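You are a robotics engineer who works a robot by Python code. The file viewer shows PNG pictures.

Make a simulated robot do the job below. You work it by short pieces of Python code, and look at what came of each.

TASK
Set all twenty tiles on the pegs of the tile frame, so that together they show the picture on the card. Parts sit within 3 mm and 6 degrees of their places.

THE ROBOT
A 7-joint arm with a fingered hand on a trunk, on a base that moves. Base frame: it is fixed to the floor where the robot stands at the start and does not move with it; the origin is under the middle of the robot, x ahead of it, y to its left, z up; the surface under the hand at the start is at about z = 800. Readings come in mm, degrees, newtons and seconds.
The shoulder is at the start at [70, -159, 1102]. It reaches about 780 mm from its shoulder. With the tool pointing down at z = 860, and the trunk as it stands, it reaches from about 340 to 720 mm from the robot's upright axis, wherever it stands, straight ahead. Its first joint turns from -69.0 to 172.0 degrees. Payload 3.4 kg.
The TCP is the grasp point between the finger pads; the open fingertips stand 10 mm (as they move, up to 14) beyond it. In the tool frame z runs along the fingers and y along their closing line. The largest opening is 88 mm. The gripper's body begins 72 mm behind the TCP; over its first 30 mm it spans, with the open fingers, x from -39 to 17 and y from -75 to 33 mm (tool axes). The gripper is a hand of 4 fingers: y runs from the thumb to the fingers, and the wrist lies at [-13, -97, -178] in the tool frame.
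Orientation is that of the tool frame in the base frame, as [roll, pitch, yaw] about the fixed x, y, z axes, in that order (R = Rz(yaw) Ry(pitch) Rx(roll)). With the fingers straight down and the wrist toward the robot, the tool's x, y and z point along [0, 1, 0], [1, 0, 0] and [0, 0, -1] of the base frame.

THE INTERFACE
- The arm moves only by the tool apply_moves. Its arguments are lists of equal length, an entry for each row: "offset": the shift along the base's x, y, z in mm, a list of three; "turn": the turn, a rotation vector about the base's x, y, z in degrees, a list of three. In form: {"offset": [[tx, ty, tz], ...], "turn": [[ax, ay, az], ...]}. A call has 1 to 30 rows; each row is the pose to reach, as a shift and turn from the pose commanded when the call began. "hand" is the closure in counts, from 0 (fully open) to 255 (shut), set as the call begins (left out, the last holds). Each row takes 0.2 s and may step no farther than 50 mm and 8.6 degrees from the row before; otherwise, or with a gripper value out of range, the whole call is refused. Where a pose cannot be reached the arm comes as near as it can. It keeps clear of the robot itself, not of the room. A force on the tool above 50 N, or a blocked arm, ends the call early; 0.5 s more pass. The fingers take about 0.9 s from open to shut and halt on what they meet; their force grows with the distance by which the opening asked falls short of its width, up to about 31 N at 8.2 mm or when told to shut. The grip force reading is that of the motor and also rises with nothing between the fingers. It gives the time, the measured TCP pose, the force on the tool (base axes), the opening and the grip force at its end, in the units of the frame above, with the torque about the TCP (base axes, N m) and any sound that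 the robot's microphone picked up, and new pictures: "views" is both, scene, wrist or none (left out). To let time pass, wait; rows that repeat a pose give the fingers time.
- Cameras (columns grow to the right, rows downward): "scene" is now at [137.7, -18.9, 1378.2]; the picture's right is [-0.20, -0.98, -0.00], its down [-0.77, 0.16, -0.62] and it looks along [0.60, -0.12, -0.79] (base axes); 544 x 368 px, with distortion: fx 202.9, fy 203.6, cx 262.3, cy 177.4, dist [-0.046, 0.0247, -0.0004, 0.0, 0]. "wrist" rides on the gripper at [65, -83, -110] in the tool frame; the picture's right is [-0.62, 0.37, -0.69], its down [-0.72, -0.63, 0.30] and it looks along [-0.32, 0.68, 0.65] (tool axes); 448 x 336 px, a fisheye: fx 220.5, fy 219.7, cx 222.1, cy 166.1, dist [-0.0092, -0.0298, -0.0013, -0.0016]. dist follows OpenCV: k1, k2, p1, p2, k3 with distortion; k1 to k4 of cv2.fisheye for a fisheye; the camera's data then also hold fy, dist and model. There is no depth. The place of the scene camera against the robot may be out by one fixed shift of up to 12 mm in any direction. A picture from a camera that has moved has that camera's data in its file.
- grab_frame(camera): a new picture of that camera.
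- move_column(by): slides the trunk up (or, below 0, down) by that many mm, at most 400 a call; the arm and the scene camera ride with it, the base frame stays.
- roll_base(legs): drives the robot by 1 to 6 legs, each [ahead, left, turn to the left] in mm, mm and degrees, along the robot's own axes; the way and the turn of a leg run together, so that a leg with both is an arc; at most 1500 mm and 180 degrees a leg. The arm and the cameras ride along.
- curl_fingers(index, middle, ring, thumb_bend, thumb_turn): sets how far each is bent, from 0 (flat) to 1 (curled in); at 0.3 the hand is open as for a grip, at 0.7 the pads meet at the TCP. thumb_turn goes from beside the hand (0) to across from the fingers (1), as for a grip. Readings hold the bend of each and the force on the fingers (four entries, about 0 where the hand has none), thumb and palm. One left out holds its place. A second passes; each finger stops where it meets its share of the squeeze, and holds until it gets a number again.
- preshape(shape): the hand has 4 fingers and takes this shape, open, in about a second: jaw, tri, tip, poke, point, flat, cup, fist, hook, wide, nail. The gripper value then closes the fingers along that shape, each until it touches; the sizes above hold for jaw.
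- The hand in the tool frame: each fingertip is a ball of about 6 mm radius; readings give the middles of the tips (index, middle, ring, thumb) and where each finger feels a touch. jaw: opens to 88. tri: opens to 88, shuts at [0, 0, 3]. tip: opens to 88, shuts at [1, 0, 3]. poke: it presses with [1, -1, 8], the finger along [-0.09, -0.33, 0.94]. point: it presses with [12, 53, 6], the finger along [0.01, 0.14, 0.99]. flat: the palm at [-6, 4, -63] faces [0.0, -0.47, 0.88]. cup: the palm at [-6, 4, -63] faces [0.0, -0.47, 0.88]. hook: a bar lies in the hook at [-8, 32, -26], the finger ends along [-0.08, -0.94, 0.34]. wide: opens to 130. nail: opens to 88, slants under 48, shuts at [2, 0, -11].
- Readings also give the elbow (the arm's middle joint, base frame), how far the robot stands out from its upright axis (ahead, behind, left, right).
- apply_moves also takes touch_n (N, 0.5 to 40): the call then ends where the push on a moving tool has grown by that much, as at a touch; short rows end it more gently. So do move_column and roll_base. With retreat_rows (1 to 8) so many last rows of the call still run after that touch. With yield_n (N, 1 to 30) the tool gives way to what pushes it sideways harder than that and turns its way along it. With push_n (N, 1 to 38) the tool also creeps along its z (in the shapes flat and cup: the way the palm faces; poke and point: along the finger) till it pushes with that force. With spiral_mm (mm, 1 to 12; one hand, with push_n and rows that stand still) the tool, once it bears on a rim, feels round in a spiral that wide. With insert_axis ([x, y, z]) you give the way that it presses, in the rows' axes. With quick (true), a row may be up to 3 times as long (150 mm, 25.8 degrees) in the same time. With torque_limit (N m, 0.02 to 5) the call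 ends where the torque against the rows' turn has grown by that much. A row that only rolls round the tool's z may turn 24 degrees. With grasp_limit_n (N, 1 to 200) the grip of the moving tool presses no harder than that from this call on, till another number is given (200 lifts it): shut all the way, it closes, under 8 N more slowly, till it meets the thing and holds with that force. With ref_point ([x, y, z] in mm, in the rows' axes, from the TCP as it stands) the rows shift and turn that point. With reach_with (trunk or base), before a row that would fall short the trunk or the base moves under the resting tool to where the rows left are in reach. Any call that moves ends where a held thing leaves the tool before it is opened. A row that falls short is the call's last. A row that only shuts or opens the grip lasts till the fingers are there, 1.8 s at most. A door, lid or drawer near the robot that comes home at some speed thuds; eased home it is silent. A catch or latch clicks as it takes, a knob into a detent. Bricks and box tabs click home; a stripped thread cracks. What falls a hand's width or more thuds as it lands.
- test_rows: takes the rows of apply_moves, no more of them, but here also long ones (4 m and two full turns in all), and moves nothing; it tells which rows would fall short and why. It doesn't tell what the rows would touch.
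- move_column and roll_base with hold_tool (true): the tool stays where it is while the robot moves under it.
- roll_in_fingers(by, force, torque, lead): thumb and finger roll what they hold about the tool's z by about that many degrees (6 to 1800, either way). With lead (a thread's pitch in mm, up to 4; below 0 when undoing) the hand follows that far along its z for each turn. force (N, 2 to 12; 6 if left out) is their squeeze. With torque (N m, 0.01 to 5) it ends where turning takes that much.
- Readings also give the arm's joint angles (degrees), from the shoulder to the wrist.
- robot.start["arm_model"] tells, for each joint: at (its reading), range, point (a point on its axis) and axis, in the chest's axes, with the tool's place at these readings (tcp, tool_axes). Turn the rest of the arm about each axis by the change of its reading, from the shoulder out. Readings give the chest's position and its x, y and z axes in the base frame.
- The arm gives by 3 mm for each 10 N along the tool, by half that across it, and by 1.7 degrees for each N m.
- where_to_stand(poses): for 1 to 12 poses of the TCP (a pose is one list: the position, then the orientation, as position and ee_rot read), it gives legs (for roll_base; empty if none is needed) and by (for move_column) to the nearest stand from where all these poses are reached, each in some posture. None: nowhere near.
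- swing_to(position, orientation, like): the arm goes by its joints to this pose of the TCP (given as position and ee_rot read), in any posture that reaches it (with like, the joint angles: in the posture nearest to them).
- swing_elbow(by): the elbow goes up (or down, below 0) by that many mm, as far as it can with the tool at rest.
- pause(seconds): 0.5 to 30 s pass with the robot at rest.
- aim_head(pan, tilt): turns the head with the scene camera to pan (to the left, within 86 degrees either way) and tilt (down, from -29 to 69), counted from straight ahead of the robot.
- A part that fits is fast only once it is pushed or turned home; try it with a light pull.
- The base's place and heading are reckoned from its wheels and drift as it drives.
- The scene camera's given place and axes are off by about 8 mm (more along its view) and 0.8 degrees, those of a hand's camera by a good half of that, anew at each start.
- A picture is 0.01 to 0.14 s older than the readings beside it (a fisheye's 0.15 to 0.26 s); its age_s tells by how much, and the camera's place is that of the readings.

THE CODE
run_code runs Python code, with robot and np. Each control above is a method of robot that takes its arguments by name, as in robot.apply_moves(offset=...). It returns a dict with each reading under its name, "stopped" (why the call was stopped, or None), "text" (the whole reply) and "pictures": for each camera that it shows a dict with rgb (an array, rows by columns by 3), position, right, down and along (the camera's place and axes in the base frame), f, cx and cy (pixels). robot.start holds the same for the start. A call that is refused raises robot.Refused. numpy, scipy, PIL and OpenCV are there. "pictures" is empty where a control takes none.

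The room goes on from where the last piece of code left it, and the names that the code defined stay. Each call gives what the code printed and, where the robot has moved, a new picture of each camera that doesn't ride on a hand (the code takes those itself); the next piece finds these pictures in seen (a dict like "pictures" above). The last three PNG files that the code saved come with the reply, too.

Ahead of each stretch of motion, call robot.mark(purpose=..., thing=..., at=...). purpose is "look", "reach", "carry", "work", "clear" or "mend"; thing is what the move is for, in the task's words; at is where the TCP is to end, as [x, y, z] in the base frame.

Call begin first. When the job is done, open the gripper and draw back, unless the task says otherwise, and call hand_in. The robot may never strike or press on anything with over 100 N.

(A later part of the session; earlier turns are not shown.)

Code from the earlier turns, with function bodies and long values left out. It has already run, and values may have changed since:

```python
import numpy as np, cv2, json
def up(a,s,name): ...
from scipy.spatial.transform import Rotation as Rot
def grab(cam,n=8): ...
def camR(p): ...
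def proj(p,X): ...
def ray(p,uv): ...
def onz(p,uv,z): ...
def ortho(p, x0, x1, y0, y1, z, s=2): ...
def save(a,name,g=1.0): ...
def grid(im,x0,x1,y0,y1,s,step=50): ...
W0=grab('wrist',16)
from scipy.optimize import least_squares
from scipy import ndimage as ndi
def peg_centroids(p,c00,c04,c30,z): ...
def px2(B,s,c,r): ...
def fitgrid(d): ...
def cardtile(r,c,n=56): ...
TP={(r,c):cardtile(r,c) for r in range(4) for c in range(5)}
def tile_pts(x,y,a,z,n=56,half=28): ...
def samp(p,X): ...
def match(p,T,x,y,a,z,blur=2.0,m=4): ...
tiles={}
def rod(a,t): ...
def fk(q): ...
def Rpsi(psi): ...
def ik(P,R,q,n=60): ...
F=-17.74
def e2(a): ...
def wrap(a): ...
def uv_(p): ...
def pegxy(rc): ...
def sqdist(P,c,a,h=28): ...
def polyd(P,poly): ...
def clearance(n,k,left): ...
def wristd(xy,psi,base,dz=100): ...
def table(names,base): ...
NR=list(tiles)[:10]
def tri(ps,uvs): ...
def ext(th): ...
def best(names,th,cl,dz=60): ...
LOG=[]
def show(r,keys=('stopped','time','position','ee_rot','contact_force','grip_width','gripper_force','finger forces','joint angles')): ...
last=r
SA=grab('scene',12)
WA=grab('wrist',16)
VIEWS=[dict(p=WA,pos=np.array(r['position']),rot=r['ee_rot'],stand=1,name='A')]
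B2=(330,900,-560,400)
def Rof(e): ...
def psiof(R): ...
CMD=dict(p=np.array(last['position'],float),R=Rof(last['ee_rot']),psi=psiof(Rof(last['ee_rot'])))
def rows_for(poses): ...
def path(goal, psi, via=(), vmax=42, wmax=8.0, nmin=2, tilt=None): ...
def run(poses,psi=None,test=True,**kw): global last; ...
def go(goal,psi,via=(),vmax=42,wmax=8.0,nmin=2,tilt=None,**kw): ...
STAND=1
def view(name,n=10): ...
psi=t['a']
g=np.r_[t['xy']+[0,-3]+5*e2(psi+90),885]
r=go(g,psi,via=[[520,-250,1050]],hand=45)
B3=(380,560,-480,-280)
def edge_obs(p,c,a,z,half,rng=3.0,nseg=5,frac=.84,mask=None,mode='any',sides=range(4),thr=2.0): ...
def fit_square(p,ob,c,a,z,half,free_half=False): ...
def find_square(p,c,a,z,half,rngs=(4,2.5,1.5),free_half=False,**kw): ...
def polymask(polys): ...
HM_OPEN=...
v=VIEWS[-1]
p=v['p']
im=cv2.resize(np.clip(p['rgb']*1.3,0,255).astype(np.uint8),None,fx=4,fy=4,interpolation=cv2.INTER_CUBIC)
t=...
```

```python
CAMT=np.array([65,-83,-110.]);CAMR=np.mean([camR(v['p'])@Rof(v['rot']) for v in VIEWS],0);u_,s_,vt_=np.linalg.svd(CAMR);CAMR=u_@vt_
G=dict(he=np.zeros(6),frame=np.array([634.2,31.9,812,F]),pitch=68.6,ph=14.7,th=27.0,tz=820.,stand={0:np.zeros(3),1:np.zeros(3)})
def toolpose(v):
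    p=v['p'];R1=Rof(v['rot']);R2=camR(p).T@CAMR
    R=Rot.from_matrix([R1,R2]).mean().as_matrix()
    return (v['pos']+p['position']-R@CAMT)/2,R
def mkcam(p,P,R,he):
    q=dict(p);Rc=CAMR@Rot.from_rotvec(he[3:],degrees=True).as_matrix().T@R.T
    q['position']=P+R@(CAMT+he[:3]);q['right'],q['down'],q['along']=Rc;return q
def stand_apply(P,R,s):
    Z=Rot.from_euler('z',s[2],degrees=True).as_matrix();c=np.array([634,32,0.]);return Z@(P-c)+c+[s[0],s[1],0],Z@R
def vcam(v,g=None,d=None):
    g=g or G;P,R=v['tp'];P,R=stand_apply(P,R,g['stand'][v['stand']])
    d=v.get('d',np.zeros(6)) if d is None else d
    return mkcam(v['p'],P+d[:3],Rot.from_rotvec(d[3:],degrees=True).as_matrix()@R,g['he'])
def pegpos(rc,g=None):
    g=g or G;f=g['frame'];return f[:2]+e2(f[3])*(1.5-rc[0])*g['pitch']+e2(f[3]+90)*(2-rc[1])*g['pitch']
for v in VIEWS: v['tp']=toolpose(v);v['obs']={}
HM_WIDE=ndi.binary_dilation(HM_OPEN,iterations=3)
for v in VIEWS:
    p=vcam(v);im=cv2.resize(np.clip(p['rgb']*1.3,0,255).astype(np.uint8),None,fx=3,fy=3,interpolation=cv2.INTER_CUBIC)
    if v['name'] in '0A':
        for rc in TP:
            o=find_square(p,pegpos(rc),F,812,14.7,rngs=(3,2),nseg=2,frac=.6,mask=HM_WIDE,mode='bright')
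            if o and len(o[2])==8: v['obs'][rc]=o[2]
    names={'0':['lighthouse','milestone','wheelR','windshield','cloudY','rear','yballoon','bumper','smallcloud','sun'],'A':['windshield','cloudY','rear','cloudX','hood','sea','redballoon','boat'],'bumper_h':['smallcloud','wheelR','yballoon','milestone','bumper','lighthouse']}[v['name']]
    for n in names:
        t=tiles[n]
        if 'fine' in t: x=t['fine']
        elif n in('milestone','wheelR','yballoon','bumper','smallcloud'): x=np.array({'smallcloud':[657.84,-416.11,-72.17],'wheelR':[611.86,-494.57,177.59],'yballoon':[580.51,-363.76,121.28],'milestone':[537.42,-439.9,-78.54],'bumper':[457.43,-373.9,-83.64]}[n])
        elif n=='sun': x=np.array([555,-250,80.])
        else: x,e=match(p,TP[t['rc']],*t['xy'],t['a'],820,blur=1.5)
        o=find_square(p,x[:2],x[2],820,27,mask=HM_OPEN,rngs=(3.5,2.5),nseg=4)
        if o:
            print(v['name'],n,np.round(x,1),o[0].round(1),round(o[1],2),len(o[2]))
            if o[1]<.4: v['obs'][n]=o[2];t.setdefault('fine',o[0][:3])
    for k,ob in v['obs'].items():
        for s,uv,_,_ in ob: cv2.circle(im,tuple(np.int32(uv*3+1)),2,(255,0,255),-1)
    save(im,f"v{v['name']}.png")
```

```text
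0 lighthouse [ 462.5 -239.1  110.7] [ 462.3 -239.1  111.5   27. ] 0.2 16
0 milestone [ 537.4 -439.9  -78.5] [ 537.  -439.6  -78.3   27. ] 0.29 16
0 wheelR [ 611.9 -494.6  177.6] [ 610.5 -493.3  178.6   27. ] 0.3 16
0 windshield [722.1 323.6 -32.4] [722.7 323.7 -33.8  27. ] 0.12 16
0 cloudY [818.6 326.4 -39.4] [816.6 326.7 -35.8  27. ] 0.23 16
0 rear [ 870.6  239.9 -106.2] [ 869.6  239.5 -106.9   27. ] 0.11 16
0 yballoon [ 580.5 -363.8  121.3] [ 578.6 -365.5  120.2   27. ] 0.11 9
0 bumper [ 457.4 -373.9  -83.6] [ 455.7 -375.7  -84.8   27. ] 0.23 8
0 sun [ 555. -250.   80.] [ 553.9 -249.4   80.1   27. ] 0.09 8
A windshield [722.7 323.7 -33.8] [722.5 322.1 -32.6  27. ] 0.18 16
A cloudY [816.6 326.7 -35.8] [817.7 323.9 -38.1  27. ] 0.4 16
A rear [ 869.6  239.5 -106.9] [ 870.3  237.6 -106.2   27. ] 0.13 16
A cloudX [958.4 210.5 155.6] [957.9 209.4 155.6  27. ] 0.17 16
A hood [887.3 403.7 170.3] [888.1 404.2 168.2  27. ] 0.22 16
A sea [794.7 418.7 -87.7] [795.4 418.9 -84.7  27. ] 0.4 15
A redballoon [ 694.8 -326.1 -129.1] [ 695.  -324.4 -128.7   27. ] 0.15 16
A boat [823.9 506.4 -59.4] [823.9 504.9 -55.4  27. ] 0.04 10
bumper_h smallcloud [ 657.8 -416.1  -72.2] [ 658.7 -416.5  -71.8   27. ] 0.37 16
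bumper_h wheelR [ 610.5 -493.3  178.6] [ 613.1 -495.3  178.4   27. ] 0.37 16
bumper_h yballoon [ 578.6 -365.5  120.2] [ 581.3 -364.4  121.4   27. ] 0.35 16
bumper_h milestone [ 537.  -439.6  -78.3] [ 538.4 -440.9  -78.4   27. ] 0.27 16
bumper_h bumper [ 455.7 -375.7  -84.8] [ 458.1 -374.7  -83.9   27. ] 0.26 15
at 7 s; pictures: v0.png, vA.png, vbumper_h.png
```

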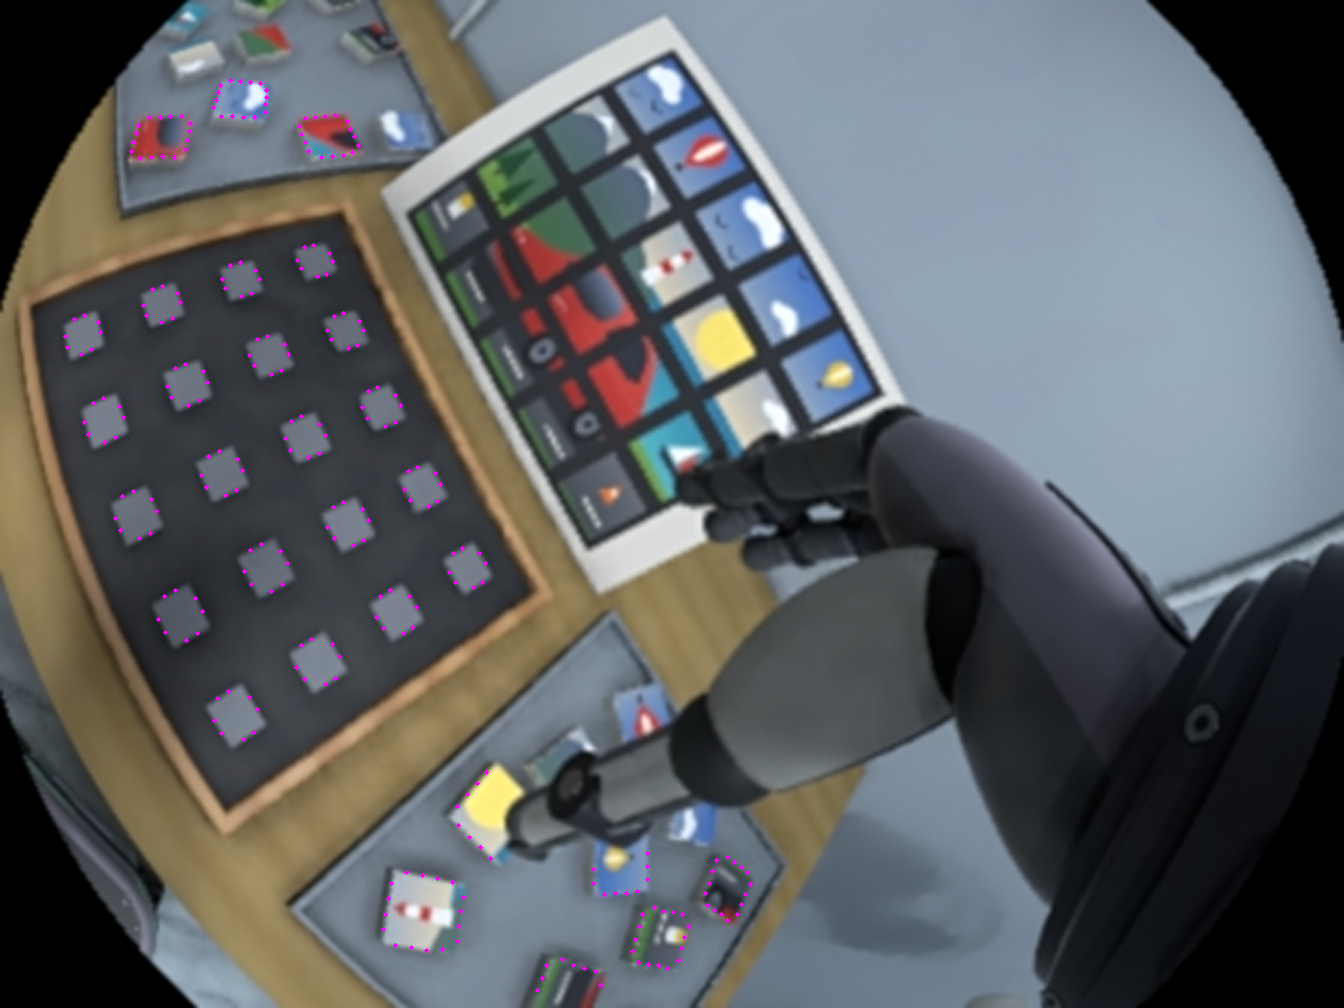

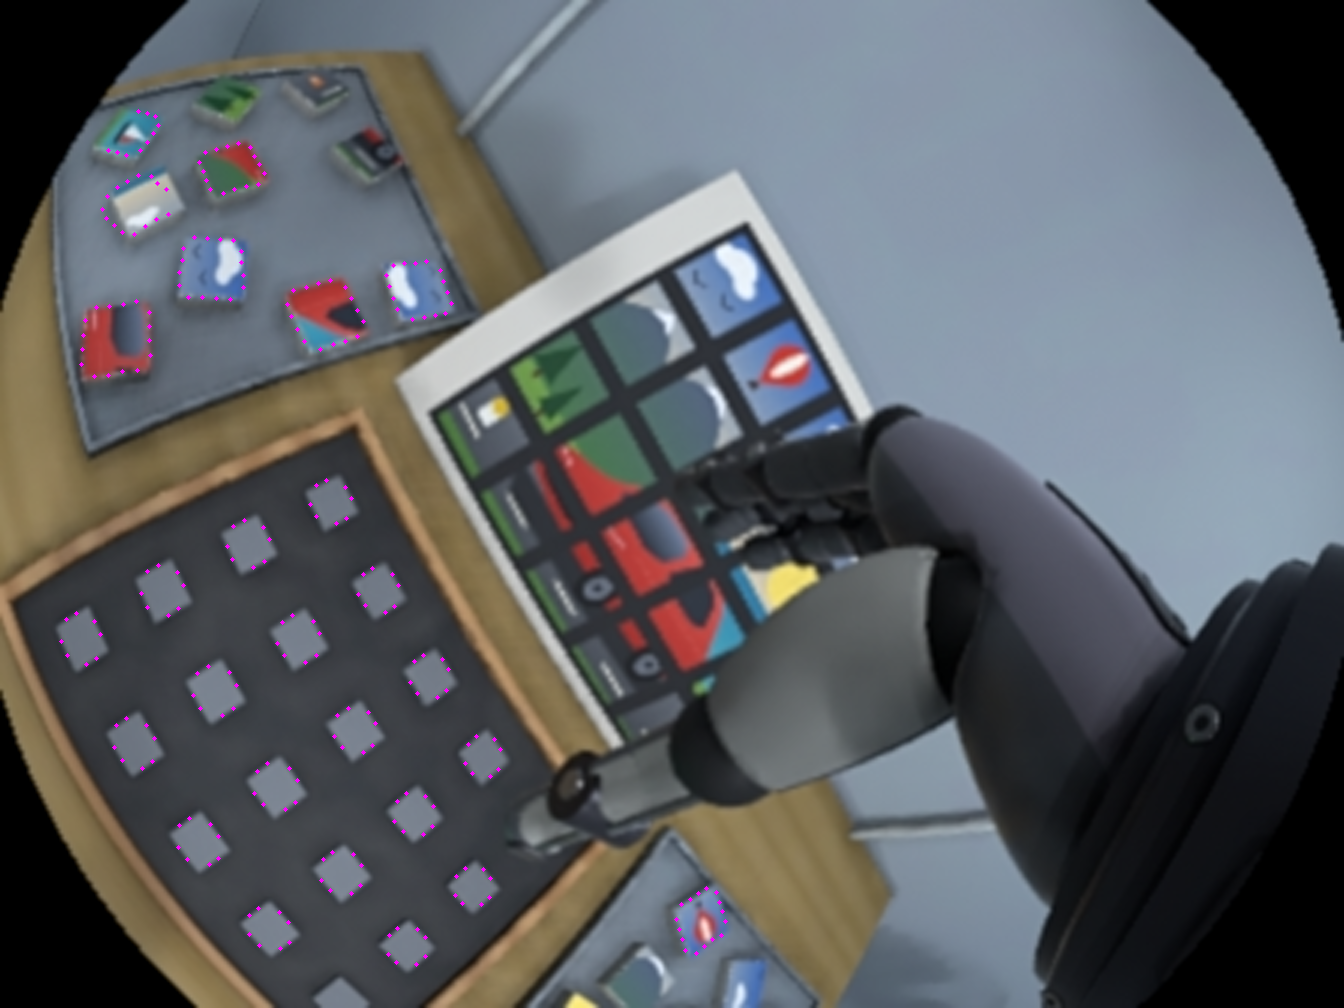

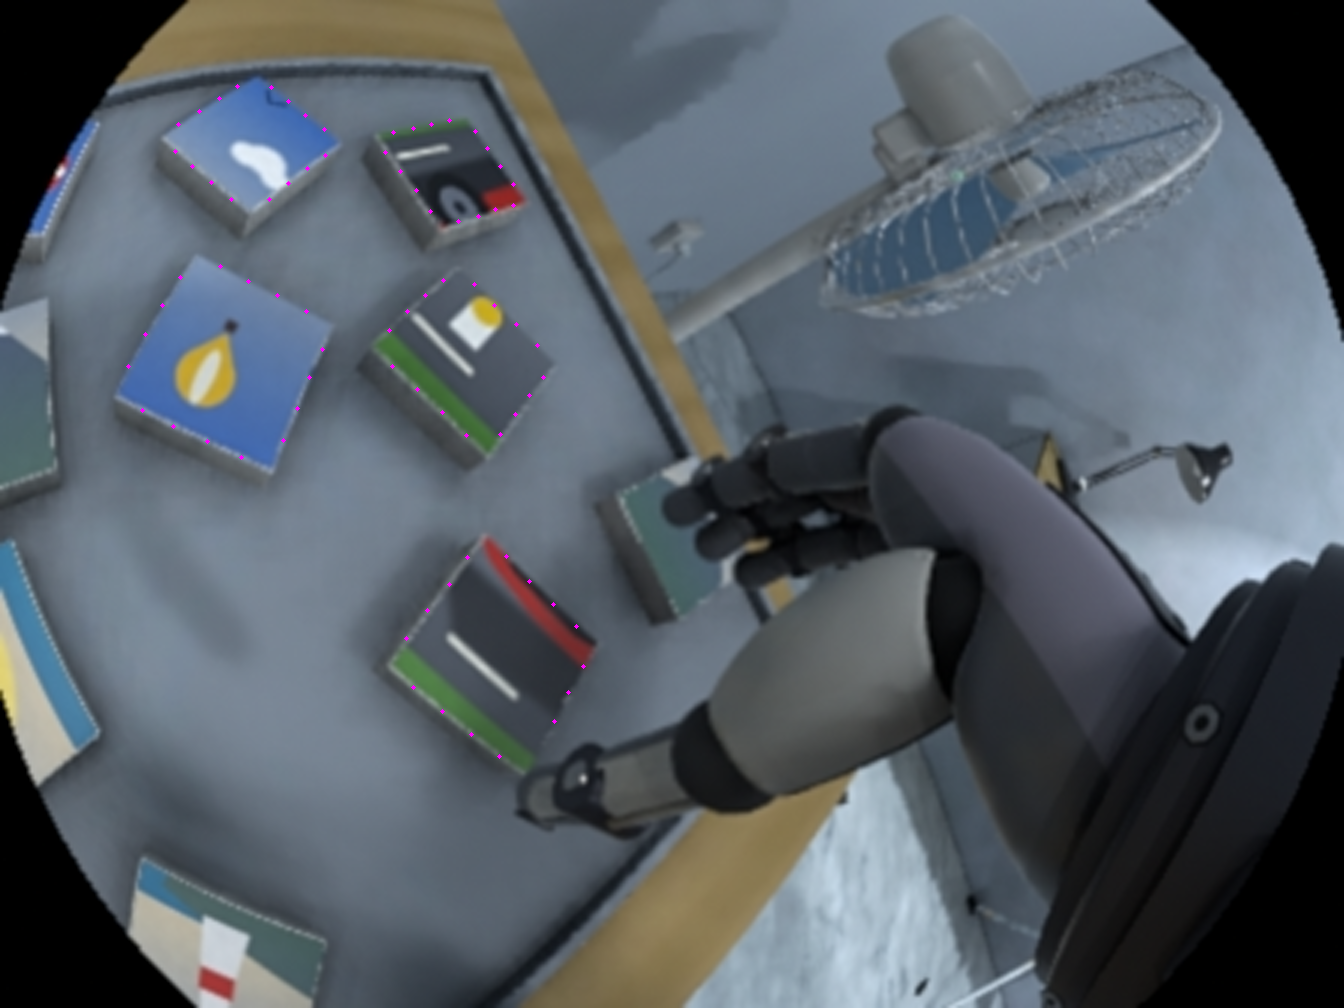

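```python
for n in('sea','boat'): VIEWS[1]['obs'].pop(n,None);tiles[n].pop('fine',None)
def obs_res(p,ob,c,a,z,half):
    UV=np.array([o[1] for o in ob]);S=np.array([o[0] for o in ob]);w=np.array([o[3] for o in ob]);P=onz(p,UV,z)[:,:2]
    n=np.stack([np.cos(np.radians(a+90*S)),np.sin(np.radians(a+90*S))],-1)
    return (((P-c)*n).sum(1)-half)*w
def BA(views=None,extra=None):
    views=[v for v in (views or VIEWS) if v.get('obs')]
    names=sorted({k for v in views for k in v['obs'] if isinstance(k,str)});st=[s for s in G['stand'] if s!=1]
    x0=np.r_[G['he'],G['frame'],G['pitch'],G['ph'],G['th'],G['tz'],np.ravel([G['stand'][s] for s in st]),np.ravel([tiles[n]['fine'] for n in names]),np.ravel([v.get('d',np.zeros(6)) for v in views])]
    def unpack(x):
        g=dict(G);g.update(he=x[:6],frame=x[6:10],pitch=x[10],ph=x[11],th=x[12],tz=x[13],stand={1:np.zeros(3)});i=14
        for s in st: g['stand'][s]=x[i:i+3];i+=3
        T={}
        for n in names: T[n]=x[i:i+3];i+=3
        return g,T,x[i:].reshape(-1,6)
    def res(x):
        g,T,D=unpack(x);out=[g['he'][:3]/3,g['he'][3:]/.35]+[g['stand'][s]/[4,4,.5] for s in st]
        for v,d in zip(views,D):
            p=vcam(v,g,d);out.append(d/[.9,.9,.9,.15,.15,.15])
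            ks=list(v['obs']);UV=np.array([o[1] for k in ks for o in v['obs'][k]]);w=np.array([o[3] for k in ks for o in v['obs'][k]]);S=np.array([o[0] for k in ks for o in v['obs'][k]])
            if v.get('_n')!=len(UV):
                v['_r']=ray(v['p'],UV)@camR(v['p']).T;v['_n']=len(UV)
            A=np.array([[*T[k],g['tz'],g['th']] if isinstance(k,str) else [*pegpos(k,g),g['frame'][3],g['frame'][2],g['ph']] for k in ks]);A=np.repeat(A,[len(v['obs'][k]) for k in ks],0)
            rr=v['_r']@camR(p);P=p['position']+rr*((A[:,3]-p['position'][2])/rr[:,2])[:,None]
            an=np.radians(A[:,2]+90*S);e=((P[:,0]-A[:,0])*np.cos(an)+(P[:,1]-A[:,1])*np.sin(an)-A[:,4])*w/.35
            out.append(np.sign(e)*np.sqrt(2*(np.sqrt(1+e*e)-1)))
        if extra: out.append(extra(g))
        return np.concatenate(out)
    o=least_squares(res,x0,x_scale='jac',max_nfev=25);g,T,D=unpack(o.x);G.update(g)
    for n in names: tiles[n]['fine']=T[n]
    for v,d in zip(views,D): v['d']=d
    sd=np.sqrt(np.diag(np.linalg.pinv(o.jac.T@o.jac)))
    print('he',g['he'].round(2),sd[:6].round(2),'\nframe',g['frame'].round(2),'pitch,peg,tile,tz',o.x[10:14].round(2),sd[6:14].round(2),{s:g['stand'][s].round(2) for s in st},'rms',np.sqrt(np.mean(o.fun**2)).round(2))
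    return D
print(BA().round(2));print({n:t['fine'].round(1) for n,t in tiles.items() if 'fine' in t})
def toolcam(p): return mkcam(p,np.zeros(3),np.eye(3),G['he'])
v=VIEWS[-1];p=vcam(v);pc=toolcam(v['p'])
im=cv2.resize(np.clip(p['rgb']*1.8,0,255).astype(np.uint8),None,fx=8,fy=8,interpolation=cv2.INTER_CUBIC)
def ball(im,pc,c,rad=6,s=8,col=(0,255,0)):
    d=c-pc['position'];d/=np.linalg.norm(d);a=np.cross(d,[0,0,1.]);a/=np.linalg.norm(a);b=np.cross(d,a);t=np.linspace(0,6.28,24)[:,None]
    for uv in proj(pc,c+rad*(a*np.cos(t)+b*np.sin(t))): cv2.circle(im,tuple(np.int32(uv*s+s/2-.5)),1,col,-1)
for c in v['tips']: ball(im,pc,c)
save(im[1050:2400,950:2500],'w.png')
# side faces: unrolled views, 6 px/mm, top row = 6 mm above the top
def side(p,c,a,z,half,s):
    n=e2(a+90*s);t=e2(a+90*s+90);l=np.linspace(-36,36,432);h=z+6-np.arange(216)/6
    XY=c+n*half+t*l[:,None];X=np.concatenate([np.broadcast_to(XY,(216,432,2)),np.broadcast_to(h[:,None,None],(216,432,1))],-1)
    im=np.ascontiguousarray(samp(p,X)*1.8)
    for k in range(0,30,5): cv2.line(im,(0,36+6*k),(30,36+6*k),(255,255,0),1)
    return im
save(np.hstack([side(p,tiles[n]['fine'][:2],tiles[n]['fine'][2],G['tz'],G['th'],s) for n,s in[('milestone',2),('wheelR',3),('smallcloud',2),('smallcloud',3)]]),'a.png')
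```

```text
he [ 0.16  1.19  0.    0.01 -0.23 -0.  ] [1.81 1.68 3.   0.13 0.11 0.3 ] 
frame [633.94  28.89 819.16 -17.88] pitch,peg,tile,tz [ 67.38  14.51  26.6  823.5 ] [1.85 1.92 3.66 0.31 0.37 0.09 0.17 3.49] {0: array([ 1.48,  0.08, -0.1 ])} rms 0.52
[[ 0.08  0.    0.17  0.02  0.07 -0.01]
 [-0.03  0.06 -0.72  0.03  0.06 -0.05]
 [-0.04 -0.07  0.56 -0.12  0.08  0.06]]
{'redballoon': array([ 694.7, -322.6, -128.7]), 'smallcloud': array([ 655.3, -415.1,  -71.6]), 'wheelR': array([ 611. , -492.7,  178.6]), 'yballoon': array([ 579.5, -364.3,  121.5]), 'sun': array([ 554.9, -248.9,   80. ]), 'milestone': array([ 537.6, -439.6,  -78.2]), 'lighthouse': array([ 464.2, -238.8,  111.5]), 'bumper': array([ 458.4, -374.7,  -83.8]), 'cloudX': array([954.4, 206.9, 155.7]), 'hood': array([885.1, 399.1, 168.3]), 'rear': array([ 867.7,  234.8, -106.4]), 'cloudY': array([815.5, 320.4, -37.2]), 'windshield': array([722. , 318.2, -33. ])}
at 7 s; pictures: w.png, a.png
```

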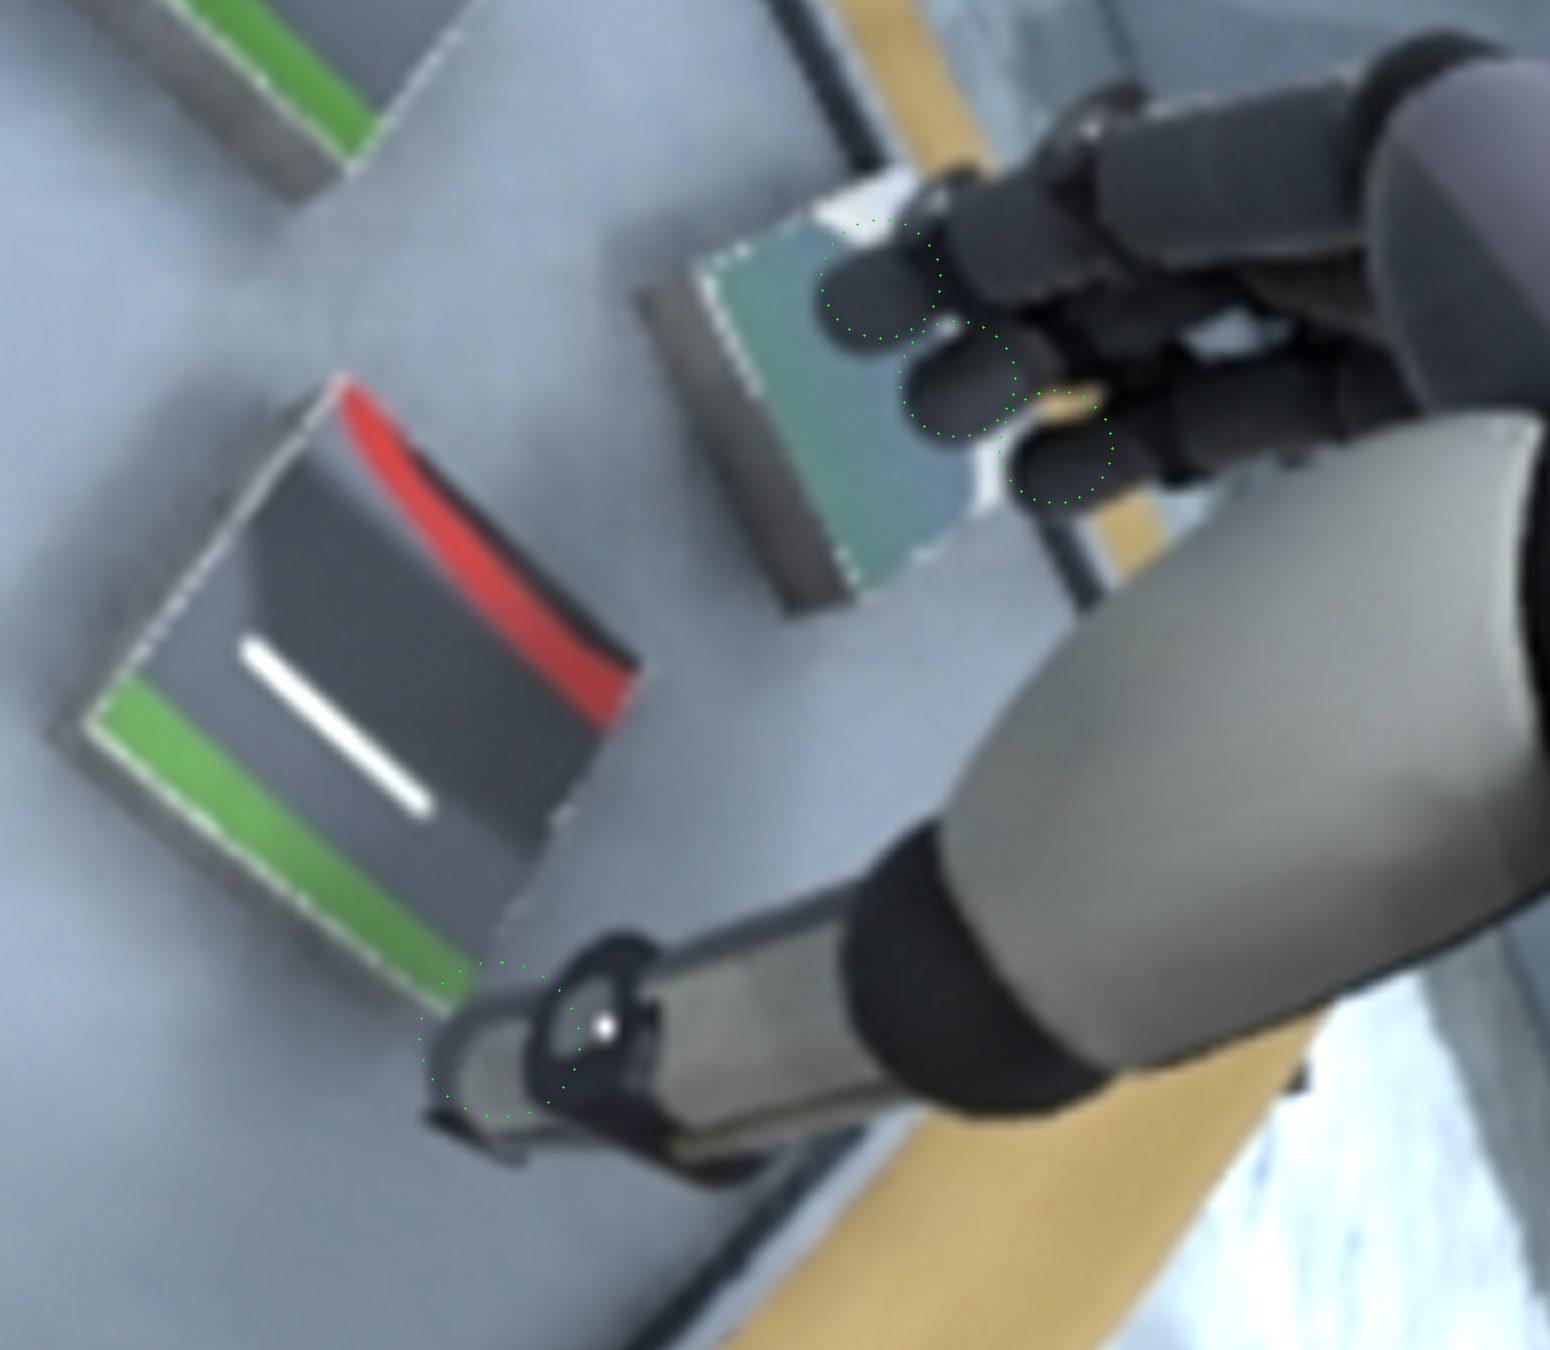

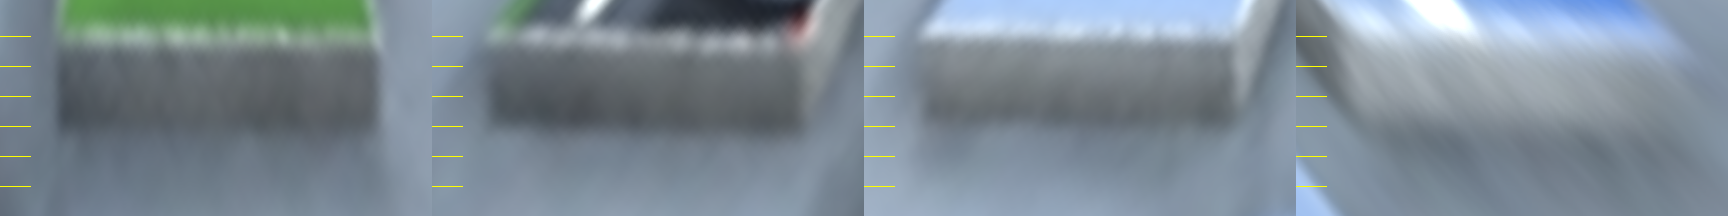

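```python
def truepose(v):
    P,R=v['tp'];P,R=stand_apply(P,R,G['stand'][v['stand']]);d=v.get('d',np.zeros(6));return P+d[:3],Rot.from_rotvec(d[3:],degrees=True).as_matrix()@R
def cnt(w): return int(round(255*(1-(w-.4)/88)))
v=VIEWS[-1];P,R=truepose(v);t=tiles['bumper']['fine'];print(P,psiof(R))
psi=t[2];tg=np.r_[t[:2]+5*e2(psi+90)+1*e2(psi),823.5];g=CMD['p']+tg-P;psi=CMD['psi']+psi-psiof(R)
robot.mark(purpose='reach',thing='tile with the car bumper',at=tg.tolist())
r=go(g+[0,0,16],psi,vmax=20,hand=cnt(66));show(r)
r=go(g,psi,vmax=5,touch_n=4);show(r);print(r['fingertips'])
v=view('bumper_g');v['tp']=toolpose(v);print(v['tp'][0],tg)
up(np.clip(v['p']['rgb']*1.5,0,255).astype(np.uint8),3,'w.png')
```

```text
[ 458.66936956 -373.79321985  887.55800183] -84.41140896473745
{'stopped': None, 'time': 8.0, 'position': [462.1, -376.2, 838.4], 'ee_rot': [-179.8, 0.0, 6.1], 'contact_force': [0.1, -0.1, -0.2], 'grip_width': 67.1, 'gripper_force': 0.1, 'finger forces': [0.0, 0.0, 0.1, 0.1, 0.0, 0.0], 'joint angles': [140.4, 114.9, 38.4, 109.0, -146.0, -90.0, 85.8]}
{'stopped': "stopped in row 4: the force on the tool changed by as much as was asked; the commanded pose now lies on the row's line, as far along as the tool got", 'time': 9.4, 'position': [463.3, -376.9, 829.8], 'ee_rot': [-179.6, -0.1, 6.0], 'contact_force': [-0.3, -0.1, 0.3], 'grip_width': 66.7, 'gripper_force': 0.0, 'finger forces': [0.0, 0.0, 0.0, 0.0, 0.2, 0.1], 'joint angles': [140.1, 114.6, 37.2, 108.3, -146.0, -88.7, 86.7]}
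[[4.9, 38.2, 3.4], [-9.1, 38.5, 3.8], [-23.4, 39.4, 0.1], [0.1, -39.2, 3.2]]
[ 463.55834371 -375.75156533  830.53151165] [ 463.43064041 -375.15878758  823.5       ]
at 9 s; pictures: scene, w.png
```

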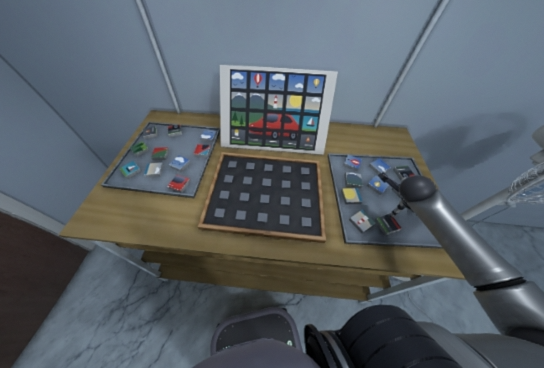

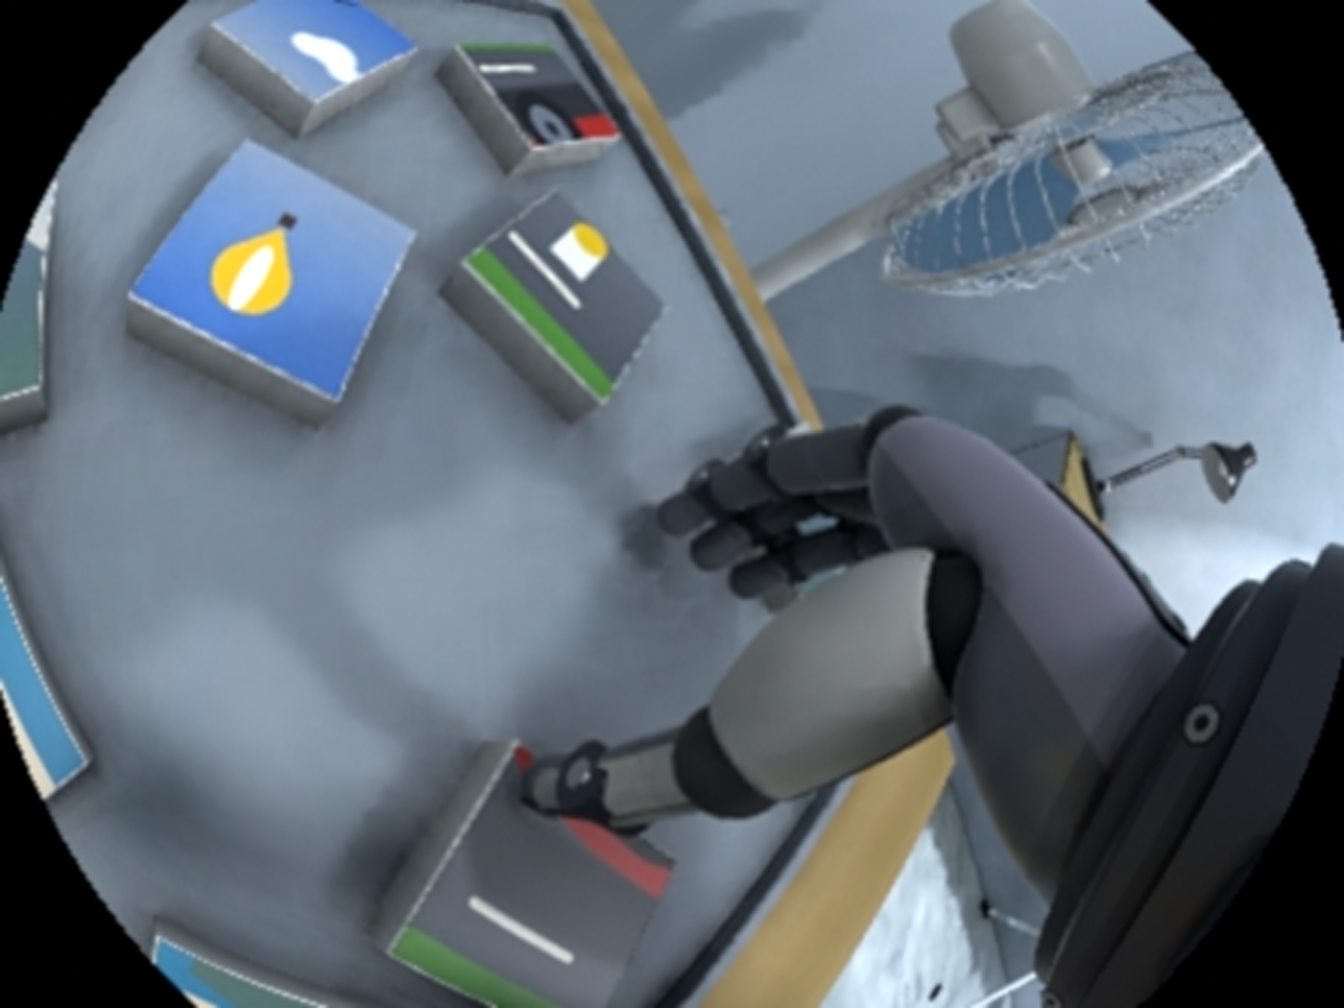

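```python
print(LOG[-2][2]['text']);print(LOG[-1][2]['text'])
S2=grab('scene',12)
p=vcam(v)
B3=(380,700,-540,-200)
a=grid(ortho(p,*B3,823.5,2.7)*1.4,*B3,2.7,20);b=grid(ortho(vcam(VIEWS[2]),*B3,823.5,2.7)*1.4,*B3,2.7,20)
save(np.hstack([b,a]),'w2.png')
save(np.hstack([cv2.resize(s['rgb'][145:255,330:460],None,fx=7,fy=7,interpolation=cv2.INTER_CUBIC) for s in(SA,S2)]),'s.png',1.4)
up(np.clip(p['rgb'][200:336,100:260]*2,0,255).astype(np.uint8),8,'w.png')
```

```text
time: 8.0
position: [462.1, -376.2, 838.4]
ee_rot: [-179.8, 0.0, 6.1]
contact_force: [0.1, -0.1, -0.2]
wrist_torque: [-0.04, -0.02, 0.0]
grip_width: 67.1
gripper_force: 0.1
shape: jaw
bend: [0.41, 0.4, 0.4, 0.38, 0.99]
finger forces: [0.0, 0.0, 0.1, 0.1, 0.0, 0.0]
fingertips: [[4.9, 38.2, 3.4], [-8.9, 37.7, 2.7], [-23.4, 39.4, 0.1], [0.1, -39.2, 3.2]]
joint angles: [140.4, 114.9, 38.4, 109.0, -146.0, -90.0, 85.8]
elbow: [147.8, -266.8, 1014.6]
joints allow a turn about the tool's z of: [30.0, -150.0]
trunk travel left (down, up): [-729.0, 111.0]
robot x, y, heading: [126.6, 152.8, -0.1]
stands out: [412.0, 233.0, 238.0, 591.0]
chest position: [124.9, 152.8, 1106.5]
chest axes: [[1.0, -0.0016, 0.0002], [0.0016, 1.0, 0.002], [-0.0002, -0.002, 1.0]]
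head pan, tilt: [-11.7, 52.0]
time: 9.4
position: [463.3, -376.9, 829.8]
ee_rot: [-179.6, -0.1, 6.0]
contact_force: [-0.3, -0.1, 0.3]
wrist_torque: [0.01, 0.02, -0.02]
grip_width: 66.7
gripper_force: 0.0
shape: jaw
bend: [0.41, 0.4, 0.4, 0.39, 0.99]
finger forces: [0.0, 0.0, 0.0, 0.0, 0.2, 0.1]
fingertips: [[4.9, 38.2, 3.4], [-9.1, 38.5, 3.8], [-23.4, 39.4, 0.1], [0.1, -39.2, 3.2]]
joint angles: [140.1, 114.6, 37.2, 108.3, -146.0, -88.7, 86.7]
elbow: [150.3, -265.8, 1016.0]
joints allow a turn about the tool's z of: [30.0, -210.0]
trunk travel left (down, up): [-729.0, 111.0]
robot x, y, heading: [126.6, 152.8, -0.1]
stands out: [412.0, 233.0, 238.0, 592.0]
chest position: [124.9, 152.9, 1106.4]
chest axes: [[1.0, -0.0016, 0.0002], [0.0016, 1.0, 0.0019], [-0.0002, -0.0019, 1.0]]
head pan, tilt: [-11.7, 52.0]
stopped in row 4: the force on the tool changed by as much as was asked; the commanded pose now lies on the row's line, as far along as the tool got
at 9 s; pictures: w2.png, s.png, w.png
```

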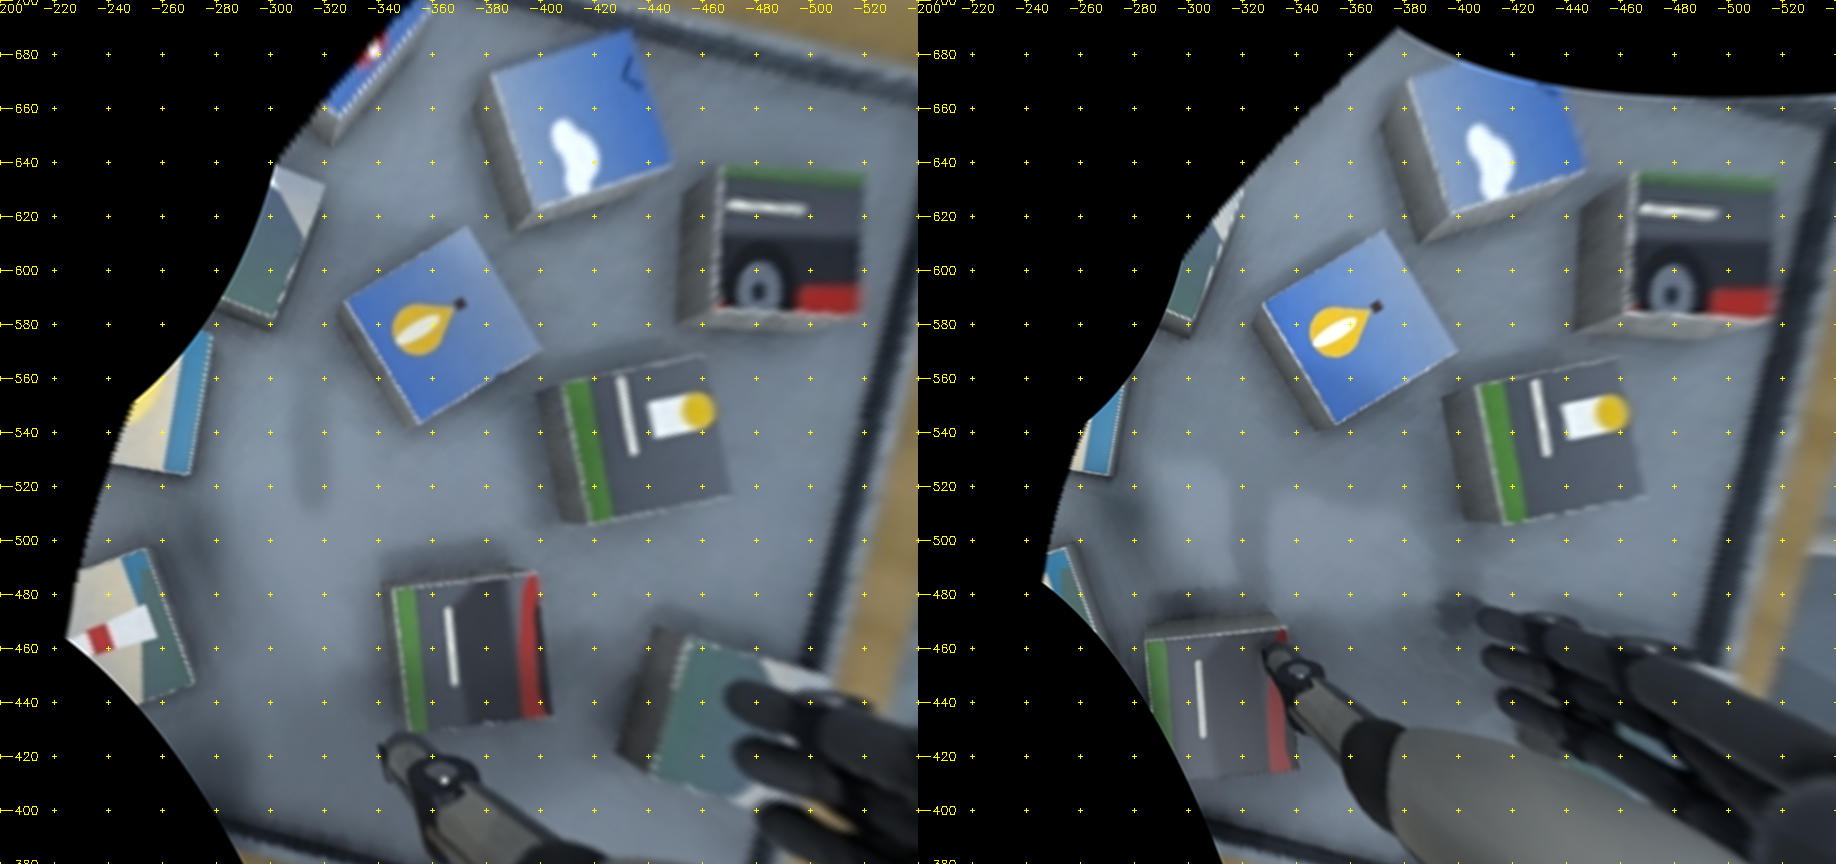

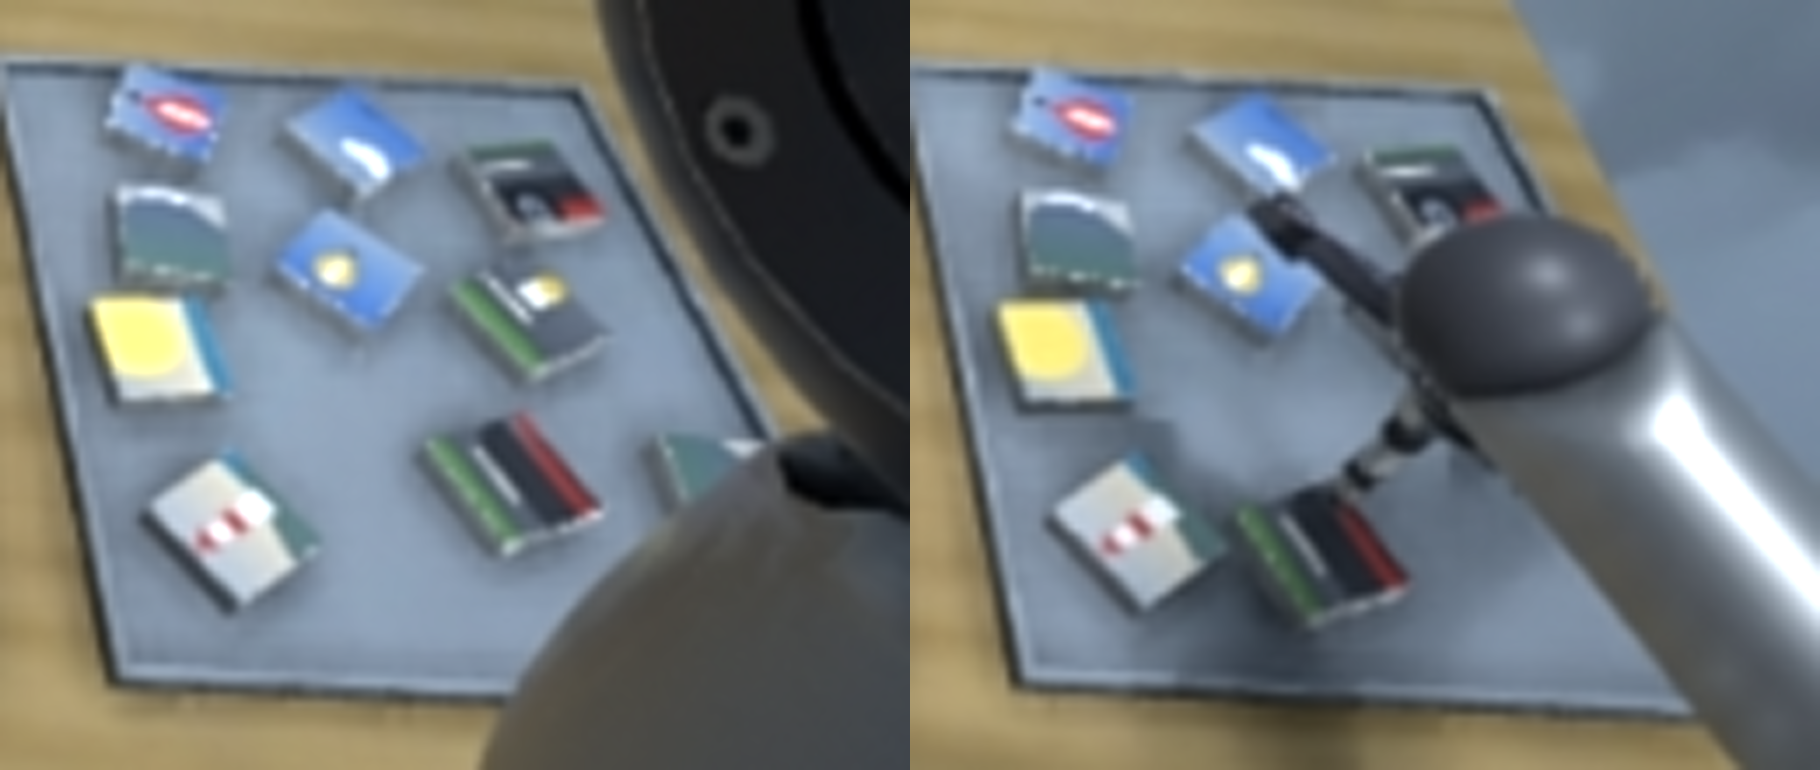

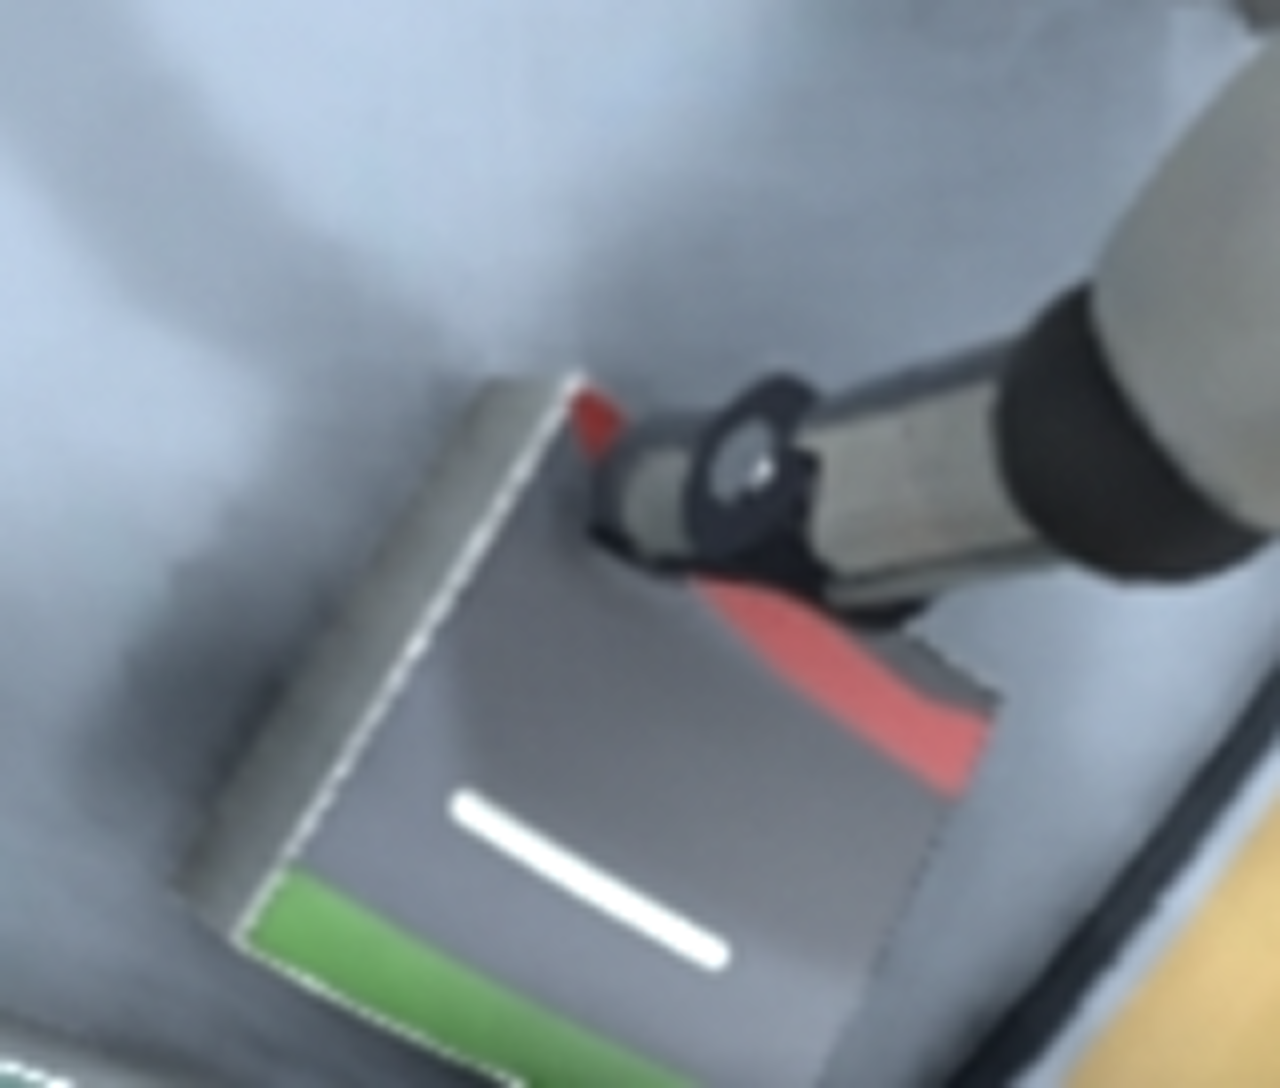

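```python
v=VIEWS[-1];p=vcam(v);v['obs']={}
for n in('smallcloud','wheelR','yballoon','milestone'):
    x=tiles[n]['fine'];o=find_square(p,x[:2],x[2],G['tz'],G['th'],mask=HM_OPEN,rngs=(3.5,2.5,1.5),free_half=True);print(n,o[0].round(1),o[1].round(2));v['obs'][n]=o[2]
print(BA().round(2))
p=vcam(v)
o=find_square(p,[439,-312],-85,G['tz'],G['th'],mask=HM_OPEN);print(o[0],o[1],len(o[2]));bump2=o[0][:3]
B3=(370,480,-520,-260);ims=[]
for vv in(VIEWS[2],VIEWS[3],VIEWS[0]):
    ims.append(grid(ortho(vcam(vv),*B3,814,4)*1.6,*B3,4,10))
save(np.vstack(ims),'a.png')
B3=(440,720,-570,-450);ims=[]
for vv in(VIEWS[2],VIEWS[3],VIEWS[0]):
    ims.append(grid(ortho(vcam(vv),*B3,814,4)*1.6,*B3,4,20))
save(np.hstack(ims),'b.png')
```

```text
smallcloud [ 654.2 -414.   -72.    27. ] 0.09
wheelR [ 609.2 -490.9  177.5   25.6] 0.14
yballoon [ 578.6 -363.7  121.2   26.5] 0.06
milestone [ 536.7 -437.7  -78.8   25.9] 0.24
he [ 0.81  1.32 -0.   -0.11 -0.29  0.03] [1.72 1.52 3.   0.11 0.1  0.3 ] 
frame [634.74  29.05 818.58 -17.93] pitch,peg,tile,tz [ 67.51  14.53  26.65 822.88] [1.62 1.86 3.47 0.31 0.32 0.08 0.14 3.24] {0: array([ 1.23, -0.04, -0.12])} rms 0.57
[[ 0.06 -0.    0.11  0.04  0.12 -0.01]
 [-0.05  0.11 -0.77  0.05  0.1  -0.06]
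 [-0.28  0.05  0.16 -0.13  0.09  0.03]
 [ 0.26 -0.16  0.5  -0.11  0.03  0.03]]
[ 438.6807784  -312.99595577  -85.56696216   26.64643977] 0.23329210189092825 7
at 9 s; pictures: a.png, b.png
```

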